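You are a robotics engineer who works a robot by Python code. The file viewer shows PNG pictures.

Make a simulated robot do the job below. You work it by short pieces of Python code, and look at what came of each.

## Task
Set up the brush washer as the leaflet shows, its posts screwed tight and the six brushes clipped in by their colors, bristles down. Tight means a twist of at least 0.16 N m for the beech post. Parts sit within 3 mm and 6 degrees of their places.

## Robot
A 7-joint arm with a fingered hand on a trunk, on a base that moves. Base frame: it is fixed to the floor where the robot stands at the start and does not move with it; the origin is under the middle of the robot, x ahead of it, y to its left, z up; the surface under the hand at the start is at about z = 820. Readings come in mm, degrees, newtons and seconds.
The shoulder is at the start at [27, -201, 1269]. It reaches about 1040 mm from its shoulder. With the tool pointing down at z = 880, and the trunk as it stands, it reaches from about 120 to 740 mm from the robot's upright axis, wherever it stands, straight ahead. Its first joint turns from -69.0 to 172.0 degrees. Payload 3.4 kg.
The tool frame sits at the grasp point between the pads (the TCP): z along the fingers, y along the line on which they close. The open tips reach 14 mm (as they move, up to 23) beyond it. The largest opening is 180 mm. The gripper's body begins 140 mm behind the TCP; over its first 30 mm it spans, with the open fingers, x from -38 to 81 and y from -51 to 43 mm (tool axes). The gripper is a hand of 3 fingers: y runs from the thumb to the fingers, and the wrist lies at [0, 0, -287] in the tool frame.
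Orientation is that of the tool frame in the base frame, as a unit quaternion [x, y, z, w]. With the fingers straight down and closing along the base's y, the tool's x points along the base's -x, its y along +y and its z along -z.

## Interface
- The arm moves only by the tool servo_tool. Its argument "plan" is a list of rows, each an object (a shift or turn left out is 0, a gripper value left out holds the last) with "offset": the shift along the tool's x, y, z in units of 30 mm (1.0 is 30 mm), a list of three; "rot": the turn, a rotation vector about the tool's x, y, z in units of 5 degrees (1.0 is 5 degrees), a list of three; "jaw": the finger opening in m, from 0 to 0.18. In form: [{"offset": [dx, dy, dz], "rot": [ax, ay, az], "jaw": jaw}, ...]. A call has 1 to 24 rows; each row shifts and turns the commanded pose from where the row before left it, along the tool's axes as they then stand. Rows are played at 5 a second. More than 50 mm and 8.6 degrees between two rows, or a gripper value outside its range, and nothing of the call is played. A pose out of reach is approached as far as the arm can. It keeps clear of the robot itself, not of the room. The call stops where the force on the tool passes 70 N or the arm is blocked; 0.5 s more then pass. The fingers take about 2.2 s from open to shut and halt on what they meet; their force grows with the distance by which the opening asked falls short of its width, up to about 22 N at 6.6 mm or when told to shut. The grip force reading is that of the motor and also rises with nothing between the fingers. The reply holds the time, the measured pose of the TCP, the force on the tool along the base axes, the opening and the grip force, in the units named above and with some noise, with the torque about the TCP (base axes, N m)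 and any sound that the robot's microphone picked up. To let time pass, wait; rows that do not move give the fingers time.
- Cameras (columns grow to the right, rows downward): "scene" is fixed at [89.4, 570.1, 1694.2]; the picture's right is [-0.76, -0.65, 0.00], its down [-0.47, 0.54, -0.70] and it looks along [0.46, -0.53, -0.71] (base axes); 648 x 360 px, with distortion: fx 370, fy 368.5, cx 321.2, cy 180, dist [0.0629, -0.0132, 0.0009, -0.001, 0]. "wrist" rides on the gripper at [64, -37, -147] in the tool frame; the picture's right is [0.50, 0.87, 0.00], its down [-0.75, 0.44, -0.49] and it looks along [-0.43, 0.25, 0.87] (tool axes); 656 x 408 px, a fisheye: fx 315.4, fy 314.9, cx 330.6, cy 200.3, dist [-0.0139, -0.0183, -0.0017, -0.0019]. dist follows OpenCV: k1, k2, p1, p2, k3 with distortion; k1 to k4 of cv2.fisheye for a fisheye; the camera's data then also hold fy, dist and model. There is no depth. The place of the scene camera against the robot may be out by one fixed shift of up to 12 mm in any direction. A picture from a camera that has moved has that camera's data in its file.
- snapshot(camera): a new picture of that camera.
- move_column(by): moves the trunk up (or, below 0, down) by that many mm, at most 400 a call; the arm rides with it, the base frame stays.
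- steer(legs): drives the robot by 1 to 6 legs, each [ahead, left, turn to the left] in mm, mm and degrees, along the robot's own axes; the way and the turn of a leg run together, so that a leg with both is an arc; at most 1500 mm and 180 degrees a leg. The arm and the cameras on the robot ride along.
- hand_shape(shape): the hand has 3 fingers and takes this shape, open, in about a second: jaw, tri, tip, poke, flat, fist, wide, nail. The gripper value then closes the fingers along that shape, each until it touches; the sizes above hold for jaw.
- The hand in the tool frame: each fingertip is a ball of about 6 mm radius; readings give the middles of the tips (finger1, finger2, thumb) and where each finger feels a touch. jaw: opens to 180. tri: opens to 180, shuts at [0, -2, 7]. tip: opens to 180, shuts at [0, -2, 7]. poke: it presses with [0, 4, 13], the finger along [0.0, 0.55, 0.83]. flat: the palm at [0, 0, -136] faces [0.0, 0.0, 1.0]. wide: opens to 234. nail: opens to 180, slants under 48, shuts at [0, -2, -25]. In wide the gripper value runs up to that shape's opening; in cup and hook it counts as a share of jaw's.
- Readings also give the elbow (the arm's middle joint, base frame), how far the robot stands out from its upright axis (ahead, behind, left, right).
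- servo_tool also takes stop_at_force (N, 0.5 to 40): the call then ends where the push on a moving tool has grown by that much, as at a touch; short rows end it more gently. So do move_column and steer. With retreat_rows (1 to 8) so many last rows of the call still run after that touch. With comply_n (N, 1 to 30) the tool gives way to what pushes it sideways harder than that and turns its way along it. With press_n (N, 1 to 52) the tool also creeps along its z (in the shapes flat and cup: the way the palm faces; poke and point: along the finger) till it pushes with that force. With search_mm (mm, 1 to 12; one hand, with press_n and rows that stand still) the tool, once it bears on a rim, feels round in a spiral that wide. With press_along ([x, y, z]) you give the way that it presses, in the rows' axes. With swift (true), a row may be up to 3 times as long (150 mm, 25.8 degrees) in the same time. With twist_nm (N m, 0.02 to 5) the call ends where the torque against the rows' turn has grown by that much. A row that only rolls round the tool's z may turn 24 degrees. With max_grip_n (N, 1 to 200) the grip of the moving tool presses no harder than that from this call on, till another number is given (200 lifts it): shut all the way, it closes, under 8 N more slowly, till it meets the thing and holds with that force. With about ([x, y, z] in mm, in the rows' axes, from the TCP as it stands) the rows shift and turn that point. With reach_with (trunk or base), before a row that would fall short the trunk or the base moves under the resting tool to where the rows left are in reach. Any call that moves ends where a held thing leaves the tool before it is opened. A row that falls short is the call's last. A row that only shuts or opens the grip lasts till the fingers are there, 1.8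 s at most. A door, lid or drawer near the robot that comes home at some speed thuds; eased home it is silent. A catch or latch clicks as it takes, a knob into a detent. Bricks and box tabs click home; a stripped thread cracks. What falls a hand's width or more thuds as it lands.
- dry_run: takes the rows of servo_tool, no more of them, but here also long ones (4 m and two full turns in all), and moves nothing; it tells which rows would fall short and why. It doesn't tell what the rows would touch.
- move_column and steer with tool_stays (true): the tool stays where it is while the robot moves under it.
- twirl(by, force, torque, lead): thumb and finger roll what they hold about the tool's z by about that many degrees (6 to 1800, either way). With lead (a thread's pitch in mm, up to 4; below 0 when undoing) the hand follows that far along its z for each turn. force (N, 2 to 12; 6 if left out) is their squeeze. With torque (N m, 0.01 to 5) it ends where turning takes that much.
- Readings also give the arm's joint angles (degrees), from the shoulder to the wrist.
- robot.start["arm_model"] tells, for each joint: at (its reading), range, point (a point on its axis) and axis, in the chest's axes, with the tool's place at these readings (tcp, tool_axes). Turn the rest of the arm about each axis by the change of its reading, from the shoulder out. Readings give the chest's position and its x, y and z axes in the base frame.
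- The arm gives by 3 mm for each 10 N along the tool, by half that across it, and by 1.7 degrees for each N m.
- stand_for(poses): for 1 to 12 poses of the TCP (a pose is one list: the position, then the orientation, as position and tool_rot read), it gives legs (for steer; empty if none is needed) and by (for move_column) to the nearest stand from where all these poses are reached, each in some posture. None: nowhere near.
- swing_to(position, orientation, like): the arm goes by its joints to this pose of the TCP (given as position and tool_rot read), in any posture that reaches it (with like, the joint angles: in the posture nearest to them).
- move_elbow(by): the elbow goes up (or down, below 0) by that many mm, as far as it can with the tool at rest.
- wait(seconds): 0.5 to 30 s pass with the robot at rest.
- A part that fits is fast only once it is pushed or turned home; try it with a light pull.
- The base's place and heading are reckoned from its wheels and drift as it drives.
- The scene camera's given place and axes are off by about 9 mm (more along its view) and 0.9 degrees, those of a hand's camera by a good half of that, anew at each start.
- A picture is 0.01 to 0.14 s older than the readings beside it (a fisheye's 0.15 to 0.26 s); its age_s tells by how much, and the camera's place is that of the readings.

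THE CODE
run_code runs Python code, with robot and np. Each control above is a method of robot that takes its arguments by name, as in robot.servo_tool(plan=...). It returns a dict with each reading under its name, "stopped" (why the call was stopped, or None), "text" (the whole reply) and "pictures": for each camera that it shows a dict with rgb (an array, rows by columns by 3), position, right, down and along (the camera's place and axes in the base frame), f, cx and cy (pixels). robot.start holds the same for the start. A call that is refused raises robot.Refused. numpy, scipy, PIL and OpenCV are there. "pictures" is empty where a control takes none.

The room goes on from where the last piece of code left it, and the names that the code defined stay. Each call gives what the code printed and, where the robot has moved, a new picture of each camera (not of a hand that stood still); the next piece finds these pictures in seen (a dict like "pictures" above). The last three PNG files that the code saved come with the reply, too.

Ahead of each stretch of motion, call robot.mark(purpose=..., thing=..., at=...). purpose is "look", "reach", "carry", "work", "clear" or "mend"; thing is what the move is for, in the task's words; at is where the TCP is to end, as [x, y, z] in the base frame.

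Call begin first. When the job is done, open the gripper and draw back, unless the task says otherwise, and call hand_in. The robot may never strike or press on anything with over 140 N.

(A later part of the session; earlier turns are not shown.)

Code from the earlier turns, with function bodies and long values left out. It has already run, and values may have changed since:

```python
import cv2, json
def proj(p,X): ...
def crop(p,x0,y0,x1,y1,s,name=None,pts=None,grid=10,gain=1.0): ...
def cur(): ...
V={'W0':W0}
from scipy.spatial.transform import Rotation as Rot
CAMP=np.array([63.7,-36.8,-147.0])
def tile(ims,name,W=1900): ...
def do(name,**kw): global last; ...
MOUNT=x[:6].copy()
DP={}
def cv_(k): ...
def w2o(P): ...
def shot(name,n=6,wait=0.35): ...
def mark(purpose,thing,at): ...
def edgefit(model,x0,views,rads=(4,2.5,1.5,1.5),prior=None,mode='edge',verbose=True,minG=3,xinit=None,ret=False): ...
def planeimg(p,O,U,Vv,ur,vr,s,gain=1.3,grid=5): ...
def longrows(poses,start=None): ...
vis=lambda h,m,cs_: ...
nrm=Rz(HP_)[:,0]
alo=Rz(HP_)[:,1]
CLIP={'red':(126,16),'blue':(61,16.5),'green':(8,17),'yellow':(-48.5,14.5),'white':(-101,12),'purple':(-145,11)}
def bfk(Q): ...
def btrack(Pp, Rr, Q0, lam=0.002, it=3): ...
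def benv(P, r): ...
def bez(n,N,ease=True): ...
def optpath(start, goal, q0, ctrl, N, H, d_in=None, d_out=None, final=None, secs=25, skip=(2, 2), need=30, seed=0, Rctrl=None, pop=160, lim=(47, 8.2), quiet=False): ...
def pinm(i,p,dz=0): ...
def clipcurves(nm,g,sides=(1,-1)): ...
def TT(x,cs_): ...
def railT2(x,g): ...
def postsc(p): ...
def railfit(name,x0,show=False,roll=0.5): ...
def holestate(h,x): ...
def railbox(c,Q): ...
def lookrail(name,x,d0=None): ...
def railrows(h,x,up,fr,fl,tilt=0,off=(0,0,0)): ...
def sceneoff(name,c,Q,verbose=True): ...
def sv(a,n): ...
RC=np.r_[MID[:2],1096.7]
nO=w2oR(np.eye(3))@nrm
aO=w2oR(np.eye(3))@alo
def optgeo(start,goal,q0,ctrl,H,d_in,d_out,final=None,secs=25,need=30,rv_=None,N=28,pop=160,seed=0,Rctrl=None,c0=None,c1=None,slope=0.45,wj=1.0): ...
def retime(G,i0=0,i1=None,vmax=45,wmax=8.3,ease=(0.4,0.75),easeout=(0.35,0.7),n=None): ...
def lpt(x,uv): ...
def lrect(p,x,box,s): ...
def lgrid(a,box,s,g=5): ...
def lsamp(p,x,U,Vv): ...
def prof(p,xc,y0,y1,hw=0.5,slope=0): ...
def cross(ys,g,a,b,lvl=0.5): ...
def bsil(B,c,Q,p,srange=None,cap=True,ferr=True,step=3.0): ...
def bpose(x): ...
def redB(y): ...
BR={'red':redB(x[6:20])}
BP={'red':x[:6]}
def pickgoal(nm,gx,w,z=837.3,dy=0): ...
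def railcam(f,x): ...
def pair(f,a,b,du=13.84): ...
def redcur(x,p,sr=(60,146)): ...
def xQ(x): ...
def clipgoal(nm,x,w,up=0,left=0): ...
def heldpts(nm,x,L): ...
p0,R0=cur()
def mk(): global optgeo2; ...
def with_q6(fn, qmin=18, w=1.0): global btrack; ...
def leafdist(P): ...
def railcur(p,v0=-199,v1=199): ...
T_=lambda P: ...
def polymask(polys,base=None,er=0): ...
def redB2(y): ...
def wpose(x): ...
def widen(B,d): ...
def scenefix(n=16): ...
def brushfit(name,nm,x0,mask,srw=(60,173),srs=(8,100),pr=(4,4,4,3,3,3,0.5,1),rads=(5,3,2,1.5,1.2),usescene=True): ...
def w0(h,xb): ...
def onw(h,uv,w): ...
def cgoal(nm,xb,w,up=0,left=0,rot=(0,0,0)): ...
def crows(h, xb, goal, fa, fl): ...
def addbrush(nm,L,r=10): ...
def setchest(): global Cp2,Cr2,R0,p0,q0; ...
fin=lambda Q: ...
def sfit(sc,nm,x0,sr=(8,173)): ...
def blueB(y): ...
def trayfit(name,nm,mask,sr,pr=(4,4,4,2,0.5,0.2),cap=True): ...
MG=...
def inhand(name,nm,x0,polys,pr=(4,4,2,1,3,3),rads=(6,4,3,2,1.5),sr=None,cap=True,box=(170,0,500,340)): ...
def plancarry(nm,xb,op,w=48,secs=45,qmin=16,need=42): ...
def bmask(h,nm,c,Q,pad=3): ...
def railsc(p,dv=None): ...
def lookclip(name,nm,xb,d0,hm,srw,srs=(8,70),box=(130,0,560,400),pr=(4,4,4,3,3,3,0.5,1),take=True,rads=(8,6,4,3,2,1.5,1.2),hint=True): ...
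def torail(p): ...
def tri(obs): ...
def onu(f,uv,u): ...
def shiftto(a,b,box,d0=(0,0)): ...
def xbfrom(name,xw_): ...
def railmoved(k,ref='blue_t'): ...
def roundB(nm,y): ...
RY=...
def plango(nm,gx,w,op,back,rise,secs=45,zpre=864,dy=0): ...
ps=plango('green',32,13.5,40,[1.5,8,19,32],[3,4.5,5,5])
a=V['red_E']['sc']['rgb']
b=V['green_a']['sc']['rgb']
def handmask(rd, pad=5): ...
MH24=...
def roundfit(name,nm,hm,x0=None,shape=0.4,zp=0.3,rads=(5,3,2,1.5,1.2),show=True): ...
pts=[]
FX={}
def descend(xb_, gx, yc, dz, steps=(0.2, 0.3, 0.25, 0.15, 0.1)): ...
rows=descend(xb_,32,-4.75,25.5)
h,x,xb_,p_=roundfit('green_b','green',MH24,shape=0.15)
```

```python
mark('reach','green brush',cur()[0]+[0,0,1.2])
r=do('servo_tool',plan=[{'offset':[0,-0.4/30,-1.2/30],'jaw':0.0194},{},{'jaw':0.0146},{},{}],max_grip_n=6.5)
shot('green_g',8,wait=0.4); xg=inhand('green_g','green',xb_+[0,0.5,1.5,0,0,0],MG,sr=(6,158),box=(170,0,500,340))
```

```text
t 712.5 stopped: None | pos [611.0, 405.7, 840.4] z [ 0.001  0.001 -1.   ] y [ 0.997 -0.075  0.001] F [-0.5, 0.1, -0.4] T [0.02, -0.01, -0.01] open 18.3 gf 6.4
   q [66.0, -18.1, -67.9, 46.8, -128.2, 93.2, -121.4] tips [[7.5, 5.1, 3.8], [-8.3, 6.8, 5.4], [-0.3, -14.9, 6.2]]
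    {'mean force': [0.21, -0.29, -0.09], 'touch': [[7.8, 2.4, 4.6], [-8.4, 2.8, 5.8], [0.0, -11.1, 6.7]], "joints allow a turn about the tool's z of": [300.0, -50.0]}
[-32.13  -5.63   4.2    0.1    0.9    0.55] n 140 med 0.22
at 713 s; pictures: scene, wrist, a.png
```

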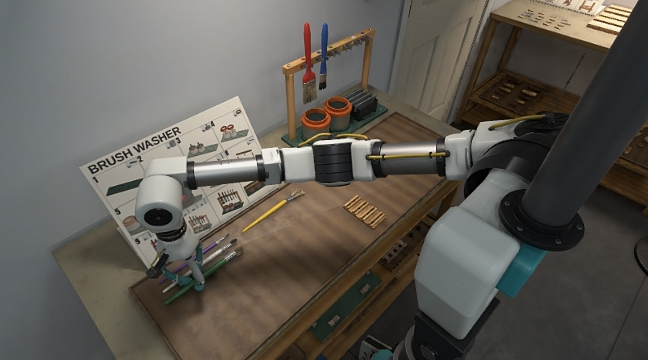

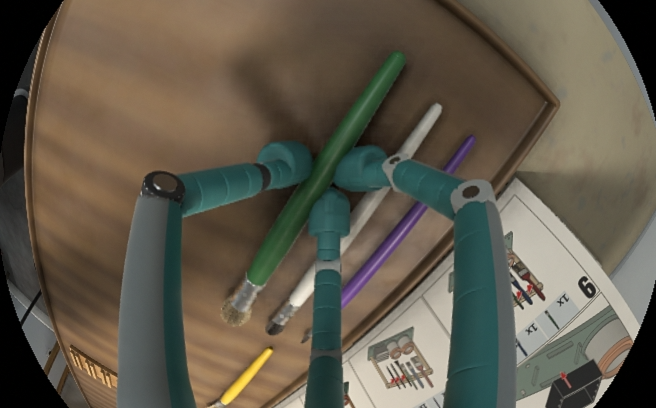

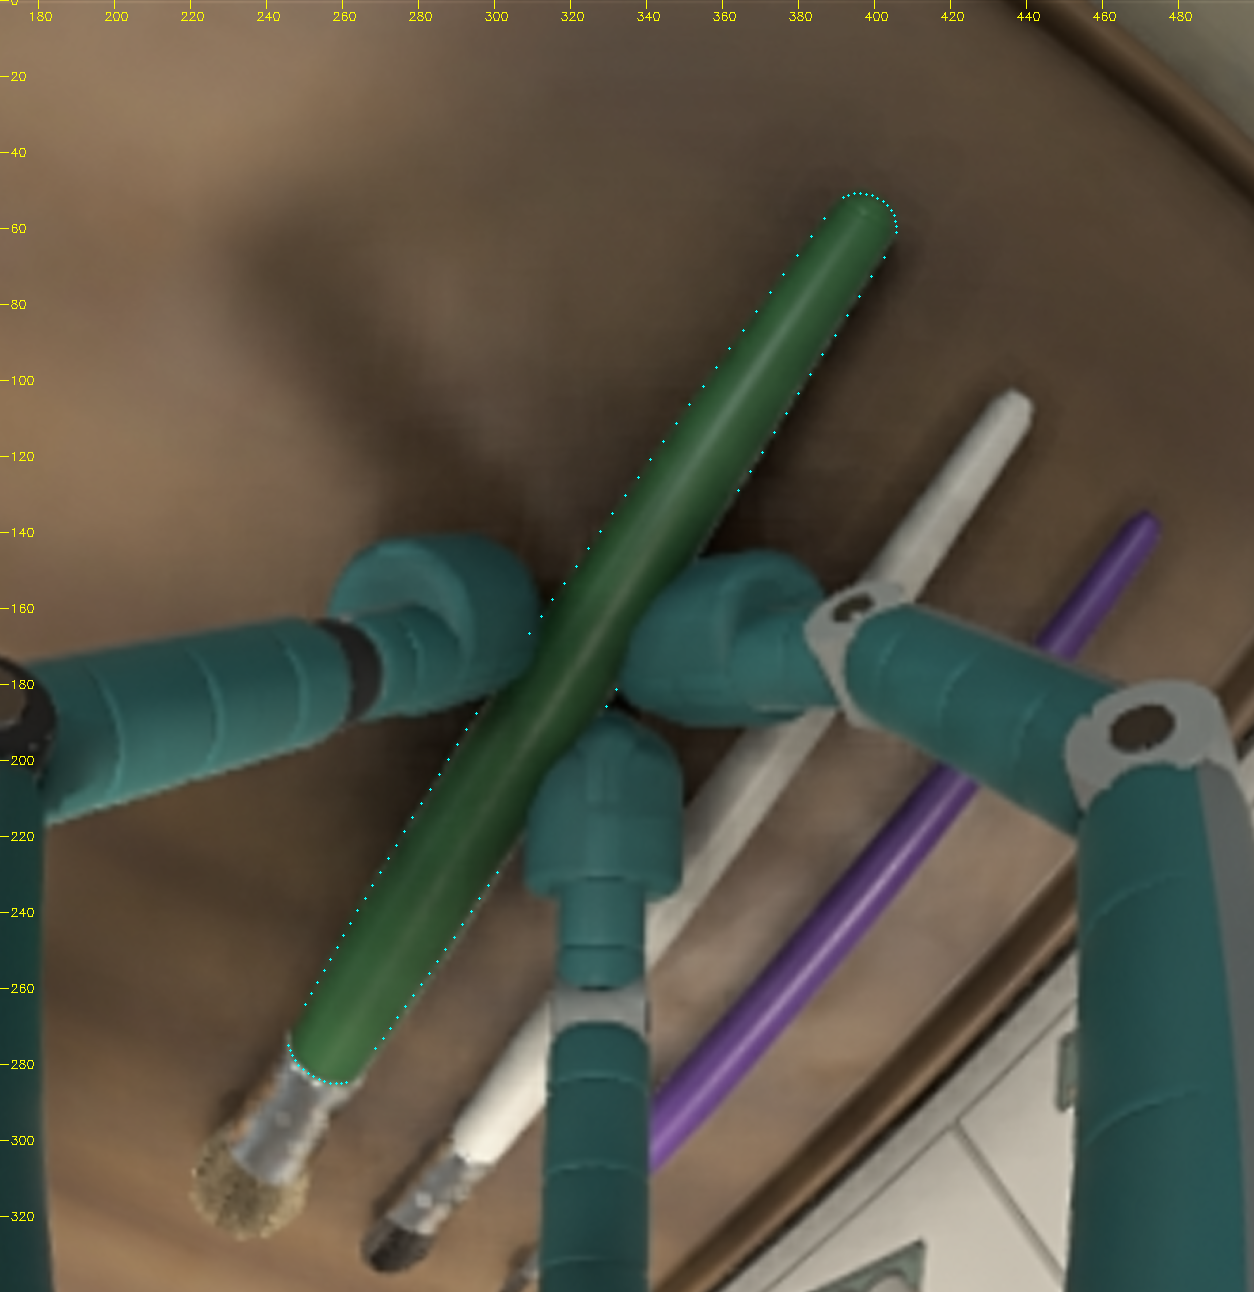

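```python
xg[3]=0
ps=plancarry('green',xg,18,w=50)
```

```text
gens 68 cost 663
len 827 turn 129; clear [ 6. 21. 33. 42. 49. 53. 56. 57. 56. 54. 53. 52. 52. 53. 57. 71. 87. 84.
 65. 55. 52. 51. 42. 42. 40. 31. 24. 10.] arm 143.0 
  end [[8.0, 37.0, 20.0, 101.0, -126.0, 29.0, -106.0], [5.0, 49.0, 13.0, 102.0, -135.0, 22.0, -85.0]] maxstep 6.0 margin 5.0 min|q6| 21.0 err 0.0 elbow [ 142. -269.  977.]
23 rows
[612. 404. 849.] [ 0.    0.01 -1.  ] [0.08 1.   0.01] [  66.  -17.  -67.   48. -128.   94. -121.]
[617. 391. 865.] [-0.    0.04 -1.  ] [0.1  0.99 0.04] [  67.  -14.  -66.   52. -126.   95. -120.]
[628. 366. 887.] [-0.   0.1 -1. ] [0.13 0.99 0.09] [  66.   -8.  -63.   59. -124.   96. -119.]
[641. 332. 909.] [ 0.    0.18 -0.98] [0.18 0.97 0.17] [  66.   -2.  -60.   65. -121.   96. -118.]
[654. 297. 929.] [ 0.02  0.26 -0.97] [0.22 0.94 0.26] [  64.    5.  -56.   71. -118.   95. -118.]
[666. 260. 946.] [ 0.05  0.35 -0.94] [0.27 0.9  0.35] [  62.   11.  -52.   76. -115.   93. -118.]
[677. 223. 960.] [ 0.11  0.42 -0.9 ] [0.3  0.85 0.44] [  59.   17.  -48.   81. -113.   90. -118.]
[685. 185. 973.] [ 0.18  0.49 -0.85] [0.34 0.78 0.52] [  55.   23.  -43.   86. -111.   86. -118.]
[692. 149. 984.] [ 0.28  0.54 -0.8 ] [0.36 0.71 0.6 ] [  51.   29.  -39.   91. -110.   81. -117.]
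[697. 114. 996.] [ 0.38  0.56 -0.73] [0.36 0.64 0.68] [  46.   34.  -34.   96. -109.   75. -117.]
[ 700.   78. 1008.] [ 0.48  0.57 -0.67] [0.36 0.56 0.74] [  41.   39.  -30.  100. -109.   69. -116.]
[ 704.   41. 1020.] [ 0.58  0.56 -0.6 ] [0.35 0.49 0.8 ] [  35.   43.  -25.  104. -108.   63. -115.]
[ 706.    4. 1033.] [ 0.67  0.53 -0.53] [0.34 0.42 0.84] [  29.   47.  -20.  106. -108.   56. -114.]
[ 707.  -35. 1046.] [ 0.74  0.49 -0.46] [0.31 0.35 0.88] [  23.   50.  -14.  108. -108.   50. -113.]
[ 708.  -74. 1059.] [ 0.81  0.43 -0.39] [0.28 0.29 0.91] [  17.   53.   -9.  110. -108.   44. -111.]
[ 708. -114. 1071.] [ 0.87  0.37 -0.33] [0.25 0.24 0.94] [  11.   54.   -3.  110. -109.   38. -110.]
[ 708. -154. 1083.] [ 0.92  0.29 -0.26] [0.22 0.19 0.96] [   5.   55.    3.  111. -111.   34. -107.]
[ 708. -195. 1094.] [ 0.96  0.21 -0.21] [0.18 0.15 0.97] [   1.   53.    8.  111. -114.   30. -105.]
[ 710. -235. 1104.] [ 0.98  0.12 -0.15] [0.14 0.1  0.99] [  -1.   51.   13.  110. -118.   28. -102.]
[ 715. -275. 1114.] [ 1.    0.03 -0.09] [0.09 0.07 0.99] [  -1.   48.   17.  108. -122.   27. -100.]
[ 725. -308. 1123.] [ 1.   -0.05 -0.05] [0.05 0.03 1.  ] [   1.   45.   18.  106. -126.   27.  -98.]
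[ 739. -326. 1128.] [ 1.   -0.09 -0.02] [0.02 0.01 1.  ] [   4.   43.   18.  103. -129.   26.  -98.]
[ 748. -331. 1129.] [ 1.   -0.1  -0.02] [0.02 0.01 1.  ] [   6.   42.   16.  101. -129.   26.  -98.]
every row is in reach
fingertips at the last pose, as now be
at 713 s; pictures: scene, wrist
```

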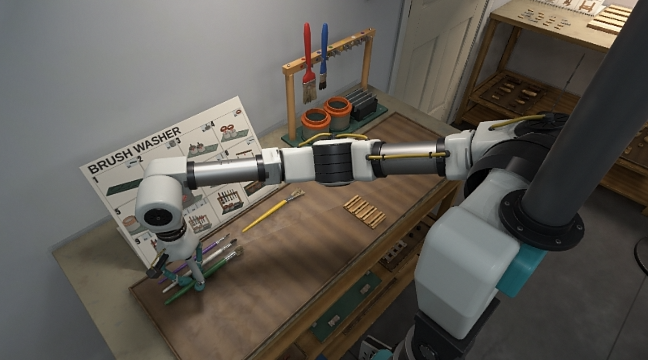

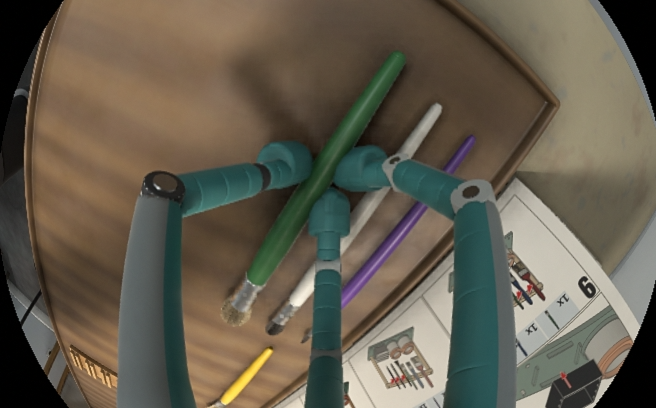

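```python
mark('carry','green brush',ps[-1][0])
r=do('servo_tool',plan=longrows(ps,(p0,R0)))
h,xw,xg=lookclip('green_i','green',xg,DP['blue_i'],MG,(6,158))
```

```text
t 718.5 stopped: None | pos [745.2, -330.3, 1128.4] z [ 0.995 -0.099 -0.017] y [-0.099 -0.995  0.009] F [-0.2, -0.5, -0.3] T [-0.02, -0.05, -0.01] open 20.4 gf 6.7
   q [6.4, 41.3, 17.5, 104.2, -132.4, 28.2, -95.5] tips [[7.4, 5.3, 5.4], [-9.7, 6.4, 4.6], [-0.2, -15.6, 6.6]]
    {'touch': [[7.9, 0.9, 4.9], [-8.6, 2.1, 6.0], [0.0, -11.6, 5.5]], "joints allow a turn about the tool's z of": [360.0, -130.0]}
green_i pose corr [ 1.28 -3.15 -2.63 -0.17  0.02 -0.29]
scene shift [ 0.54 -1.34]
clip point: up -1.6 left -3.5 w 49.5 | roll -0.5, top toward me -1.6, top to the right 1.0 | widths [0.  0.4] 
 in hand [-31.6  -6.6   7.    0.   -0.5   1.8]
at 718 s; pictures: scene, wrist, a.png
```

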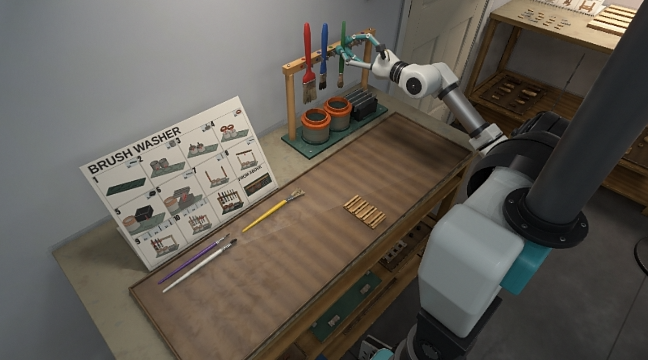

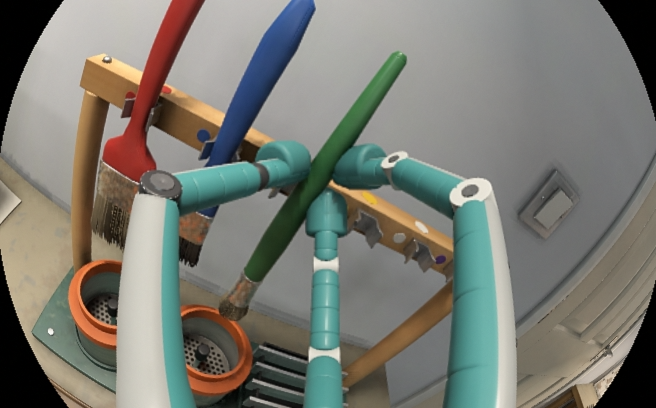

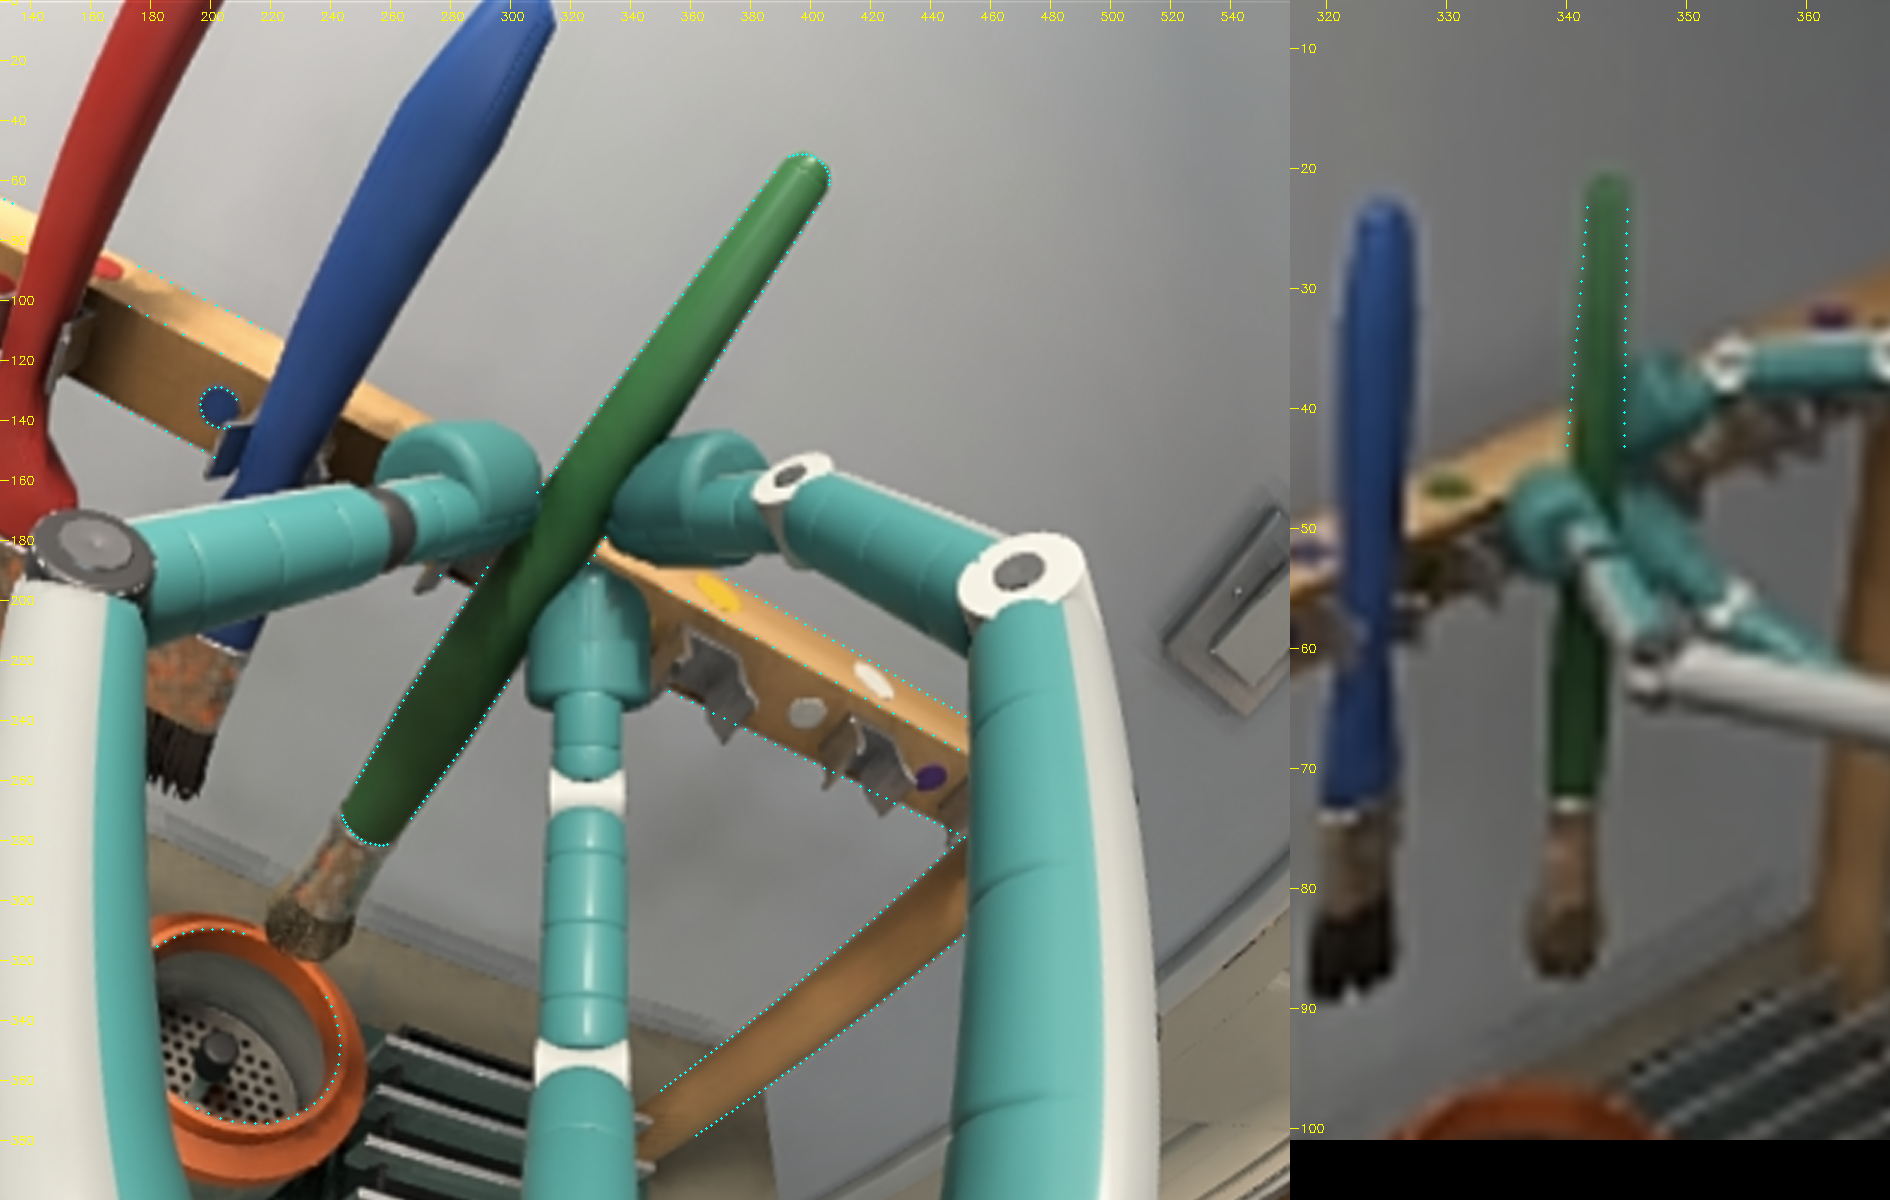

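```python
ims=[]
for nm,w_,ks in (('green',34.4,('blue_t','blue_i','red_t','red_x')),('yellow',32.3,('blue_t','blue_i','green_i')),('white',31.3,('green_i',)),('purple',30.5,('red_x',))):
    for k in ks:
        im=planeimg(cv_(k),RC+CLIP[nm][0]*alo-w_*nrm,-alo,[0,0,1],(-22,22),(-16,22),12,gain=1.6); cv2.putText(im,nm+' '+k,(100,40),0,0.6,(255,0,0),2); ims.append(im)
tile(ims,'a.png',W=1700)
```

```text
at 718 s; pictures: a.png
```

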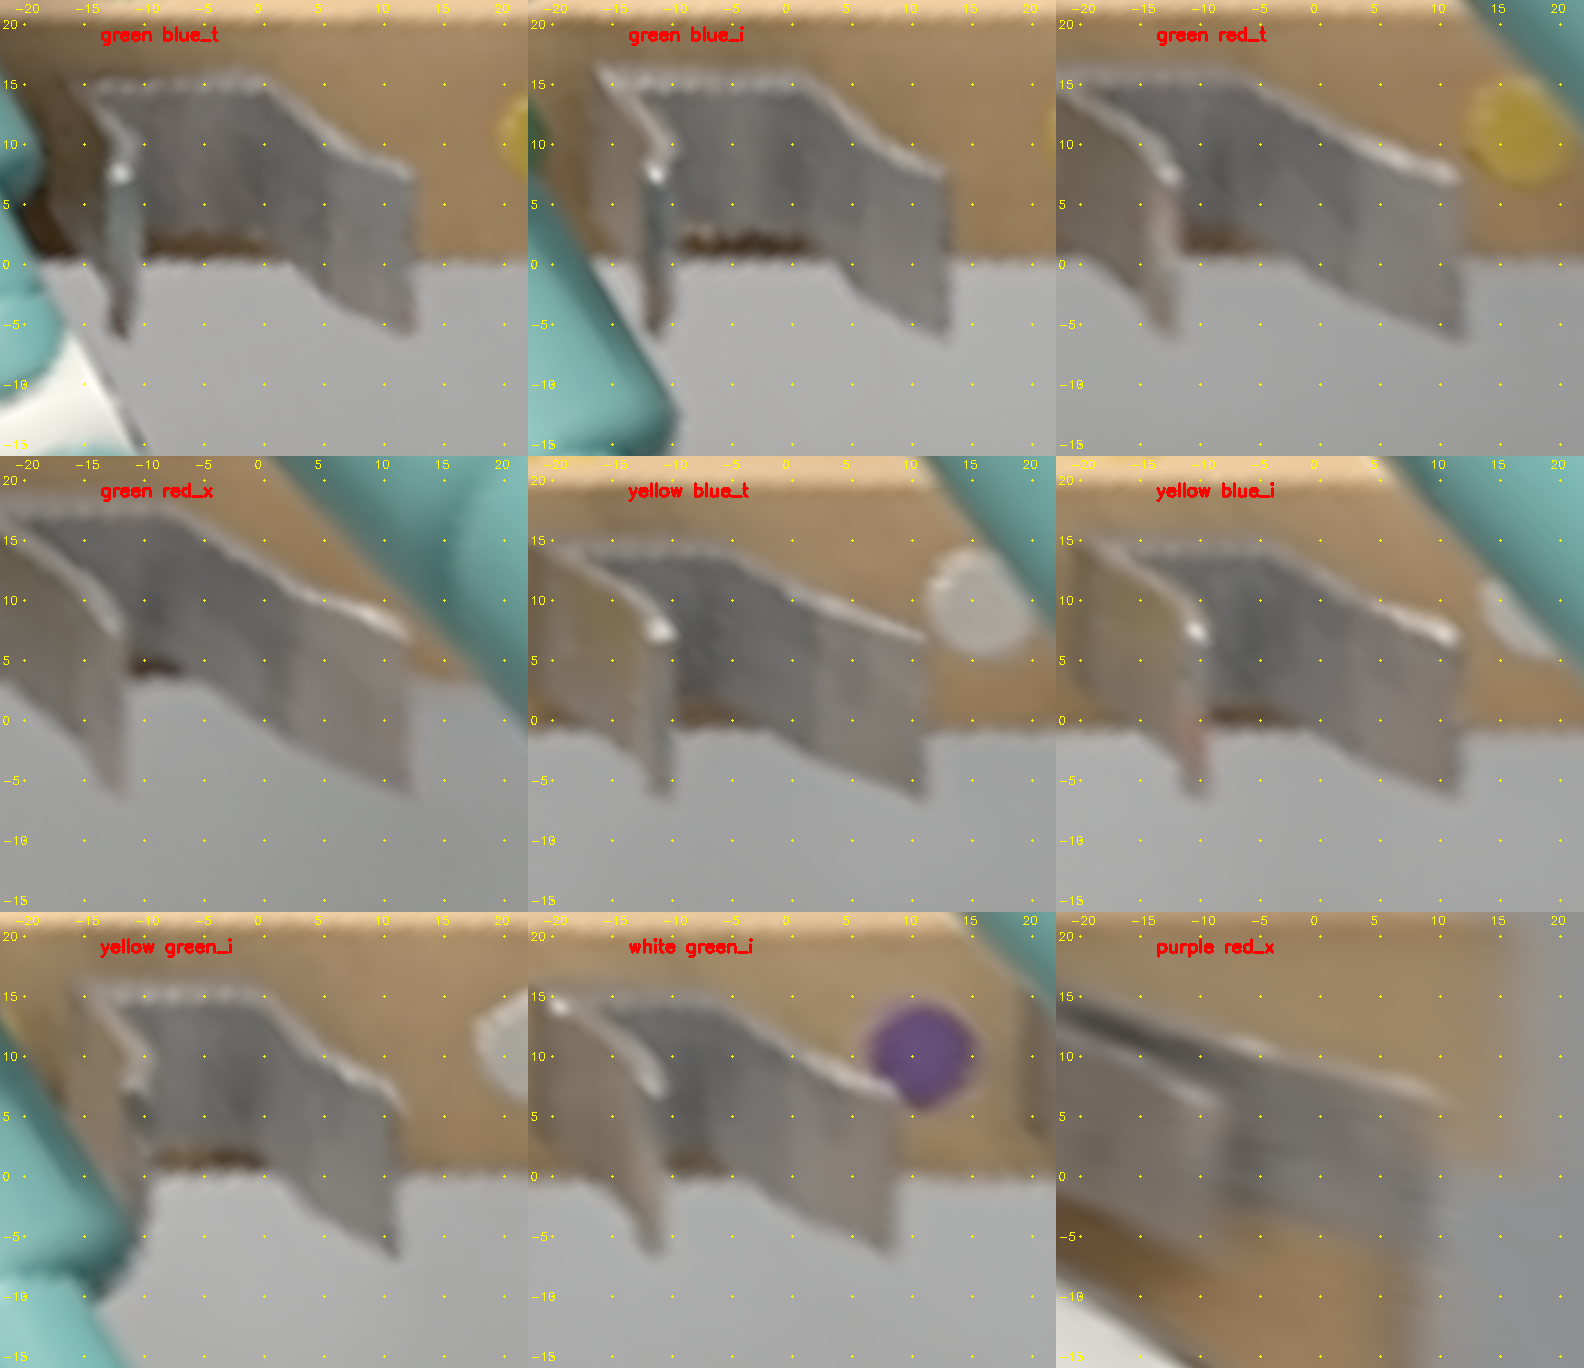

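```python
xg[3]=0; xg[2]=6.2; xg[1]=-6.45
goal=cgoal('green',xg,22.8,up=0.0,left=0.0,rot=(0,2.0,0))
rows=crows(h,xg,goal,[0.08,0.17,0.18,0.18,0.17,0.14,0.08],[0.5,0.4,0.1,0,0,0,0])
mark('carry','green brush',w2o(goal[0]))
r=do('servo_tool',plan=rows+[{},{},{}],stop_at_force=3)
h,xw,xg=lookclip('green_j','green',xg,DP['green_i'],MG,(6,158)); railmoved('green_j')
```

```text
advance 27.6 left 3.6 up 1.6 turn [ 0.4  3.7 -1. ]
t 720.6 stopped: None | pos [771.5, -329.3, 1131.2] z [ 0.994 -0.092  0.052] y [-0.094 -0.995  0.029] F [-1.2, -0.4, 0.2] T [-0.02, 0.01, -0.04] open 20.6 gf 6.3
   q [9.8, 41.9, 12.0, 98.6, -131.0, 19.9, -98.5] tips [[8.3, 6.0, 5.4], [-9.7, 6.4, 4.6], [-0.2, -15.6, 6.6]]
    {'mean force': [-0.4, -0.29, -0.95], 'touch': [[8.2, 1.4, 4.4], [-9.0, 2.4, 4.8], [0.3, -12.0, 6.6]], "joints allow a turn about the tool's z of": [360.0, -120.0]}
green_j pose corr [ 0.71 -1.8  -1.87 -0.08 -0.09 -0.17]
scene shift [ 0.57 -0.65]
clip point: up 1.7 left -0.3 w 24.0 | roll -0.1, top toward me -2.1, top to the right -0.4 | widths [ 0. -0.] 
 in hand [-31.   -6.1   5.1   0.1  -5.1   1.4]
rail L [-0.03 -0.  ] rail R [ 0.58 -0.7 ] blue top [-0.01 -0.04]
at 721 s; pictures: scene, wrist, a.png
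```

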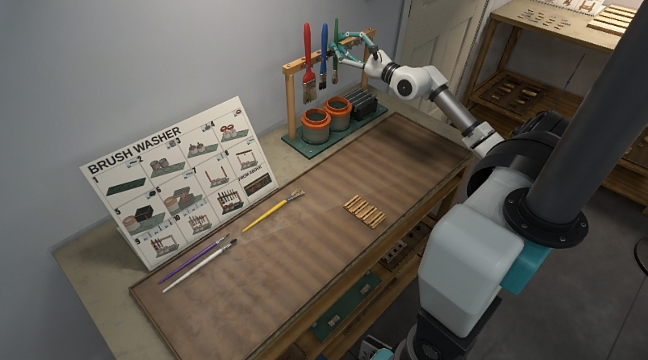

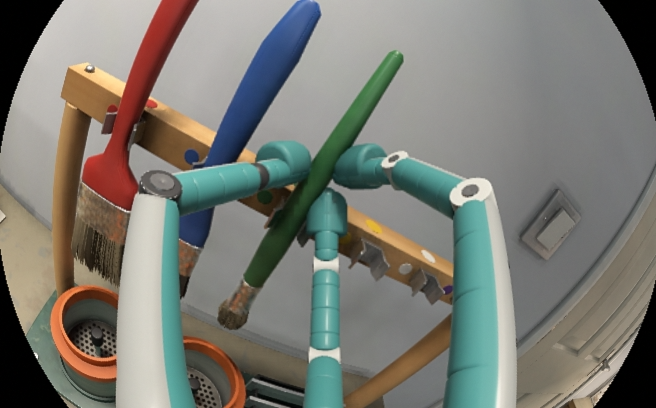

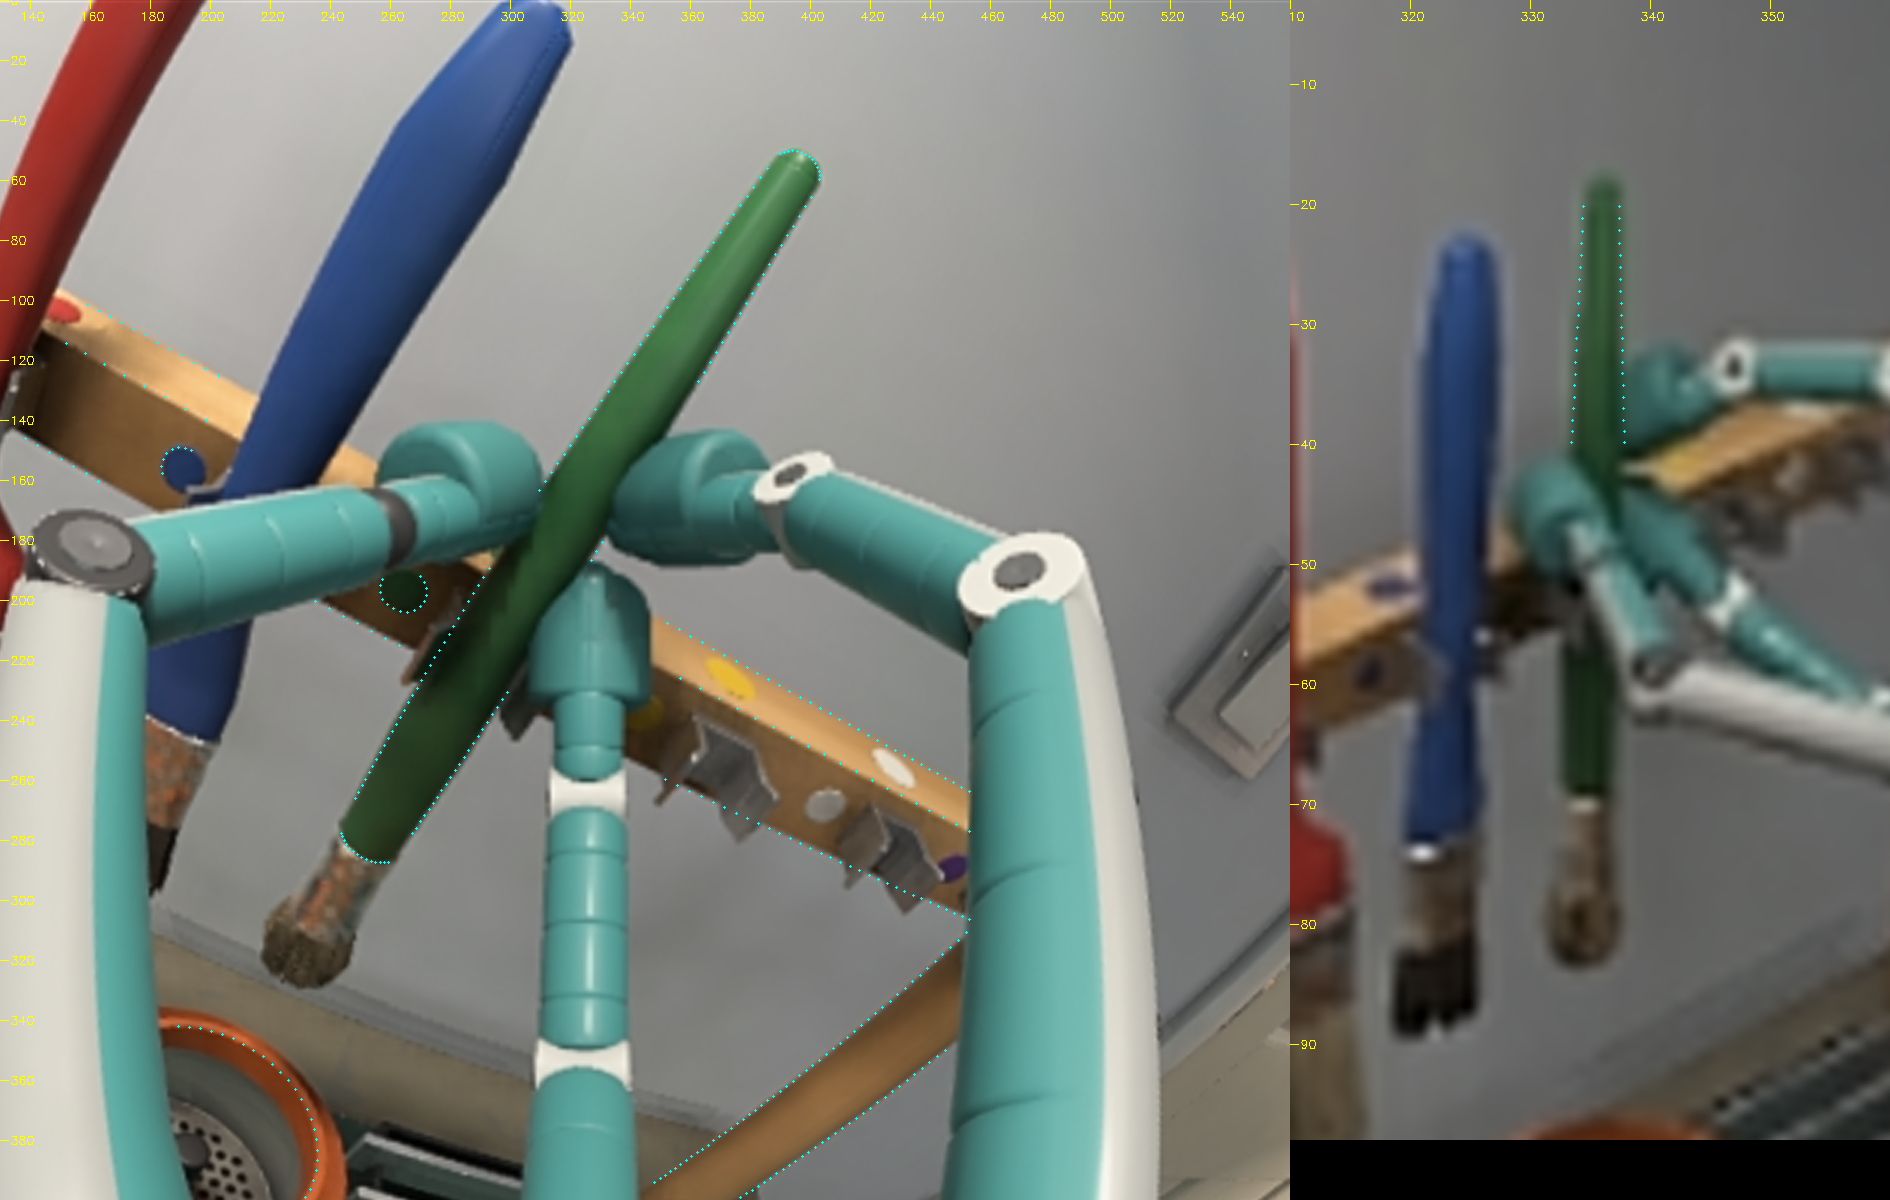

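```python
setchest(); mark('work','green brush',p0+nO*0.4+[0,0,-2.4])
rows=[{'offset':(R0.T@(nO*0.2+[0,0,-1.2])/30).tolist(),'rot':[0,1.4/5,0]} for i in range(2)]
r=do('servo_tool',plan=rows+[{},{},{},{}])
h,xw,xg=lookclip('green_k','green',xg+[0,0,-1.5,0,-2.5,0],DP['green_j'],MG,(6,158)); railmoved('green_k')
```

```text
t 721.9 stopped: None | pos [771.6, -331.0, 1128.1] z [ 0.991 -0.094  0.099] y [-0.097 -0.995  0.026] F [-1.1, -0.2, -0.6] T [0.01, 0.03, 0.01] open 19.7 gf 7.0
   q [8.9, 42.8, 10.2, 97.0, -129.1, 14.1, -99.5] tips [[7.3, 6.0, 4.4], [-7.1, 5.9, 4.7], [0.2, -14.6, 6.6]]
    {'mean force': [-0.85, 0.34, 0.13], 'touch': [[7.0, 2.6, 5.0], [-7.4, 1.6, 5.0], [0.0, -11.3, 5.9]], "joints allow a turn about the tool's z of": [360.0, -120.0]}
green_k pose corr [-0.59 -0.38 -2.23 -0.09 -0.18 -0.22]
scene shift [ 0.51 -1.44]
clip point: up -0.2 left -0.7 w 24.6 | roll -0.1, top toward me -1.0, top to the right 0.7 | widths [0.  0.2] 
 in hand [-30.9  -6.8   3.3   0.   -6.7   2.3]
rail L [-0.01 -0.01] rail R [ 0.53 -0.21] blue top [ 0.01 -0.04]
at 722 s; pictures: scene, wrist, a.png
```

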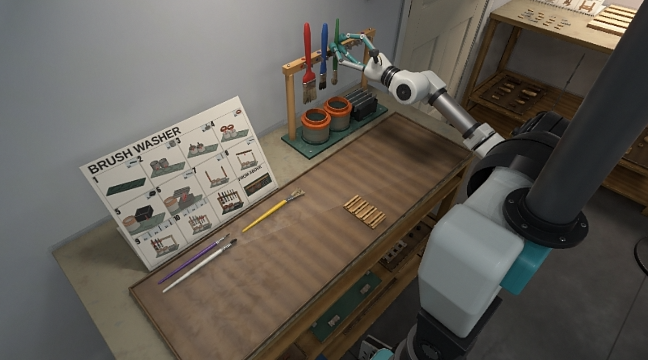

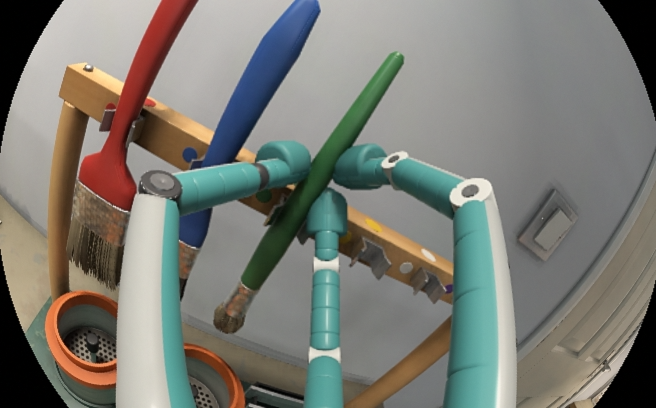

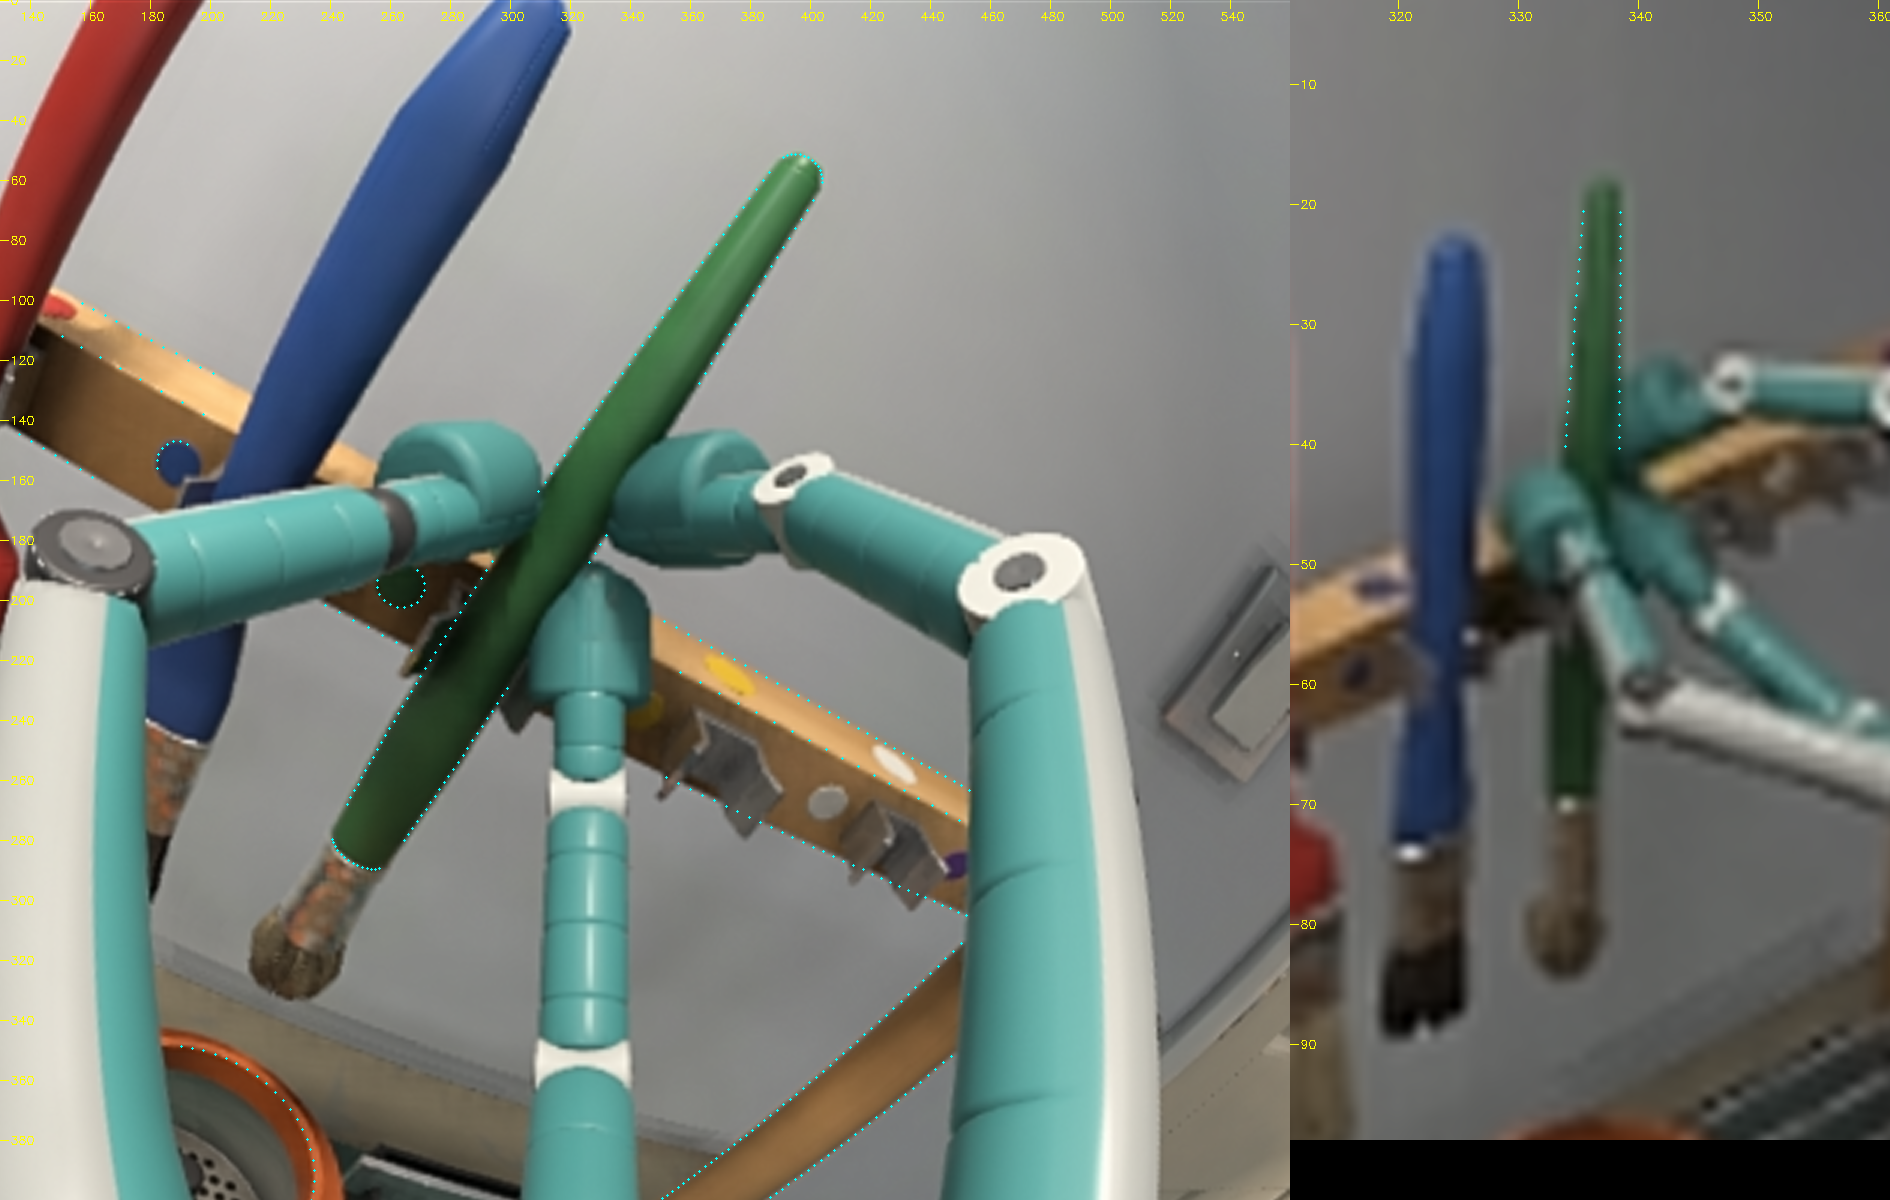

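```python
setchest(); mark('work','green brush',p0+nO*1.6)
rows=[{'jaw':0.009},{}]+[{'offset':(R0.T@(nO*0.8+aO*0.25)/30).tolist(),'rot':[0,0.5/5,0]} for i in range(2)]
r=do('servo_tool',plan=rows+[{},{},{},{}],max_grip_n=17)
h,xw,xg=lookclip('green_l','green',xg+[0,0,-1.5,0,-2.5,0],DP['green_k'],MG,(6,158)); railmoved('green_l')
```

```text
t 723.7 stopped: None | pos [771.8, -330.7, 1129.9] z [ 0.989 -0.093  0.117] y [-0.096 -0.995  0.027] F [-4.0, -2.9, 1.3] T [0.01, -0.01, 0.0] open 17.3 gf 17.1
   q [9.0, 42.7, 9.5, 96.6, -129.1, 12.4, -99.8] tips [[3.8, 4.6, 4.4], [-4.4, 4.8, 3.4], [0.3, -13.9, 5.7]]
    {'mean force': [-3.53, -2.36, 1.29], 'touch': [[3.8, 3.5, 2.6], [-3.1, 3.2, 4.1], [0.0, -10.6, 6.5]], "joints allow a turn about the tool's z of": [360.0, -120.0], 'heard': 'snap'}
green_l pose corr [ 0.07 -3.   -1.85 -0.17 -0.05 -0.11]
scene shift [ 0.23 -1.36]
clip point: up 0.8 left -0.5 w 25.2 | roll -0.2, top toward me -2.3, top to the right 2.0 | widths [0.  0.1] 
 in hand [-30.6  -6.4   1.7  -0.1  -9.1   3.7]
rail L [-0.15 -0.01] rail R [ 0.61 -0.4 ] blue top [-0.15 -0.16]
at 724 s; pictures: scene, wrist, a.png
```

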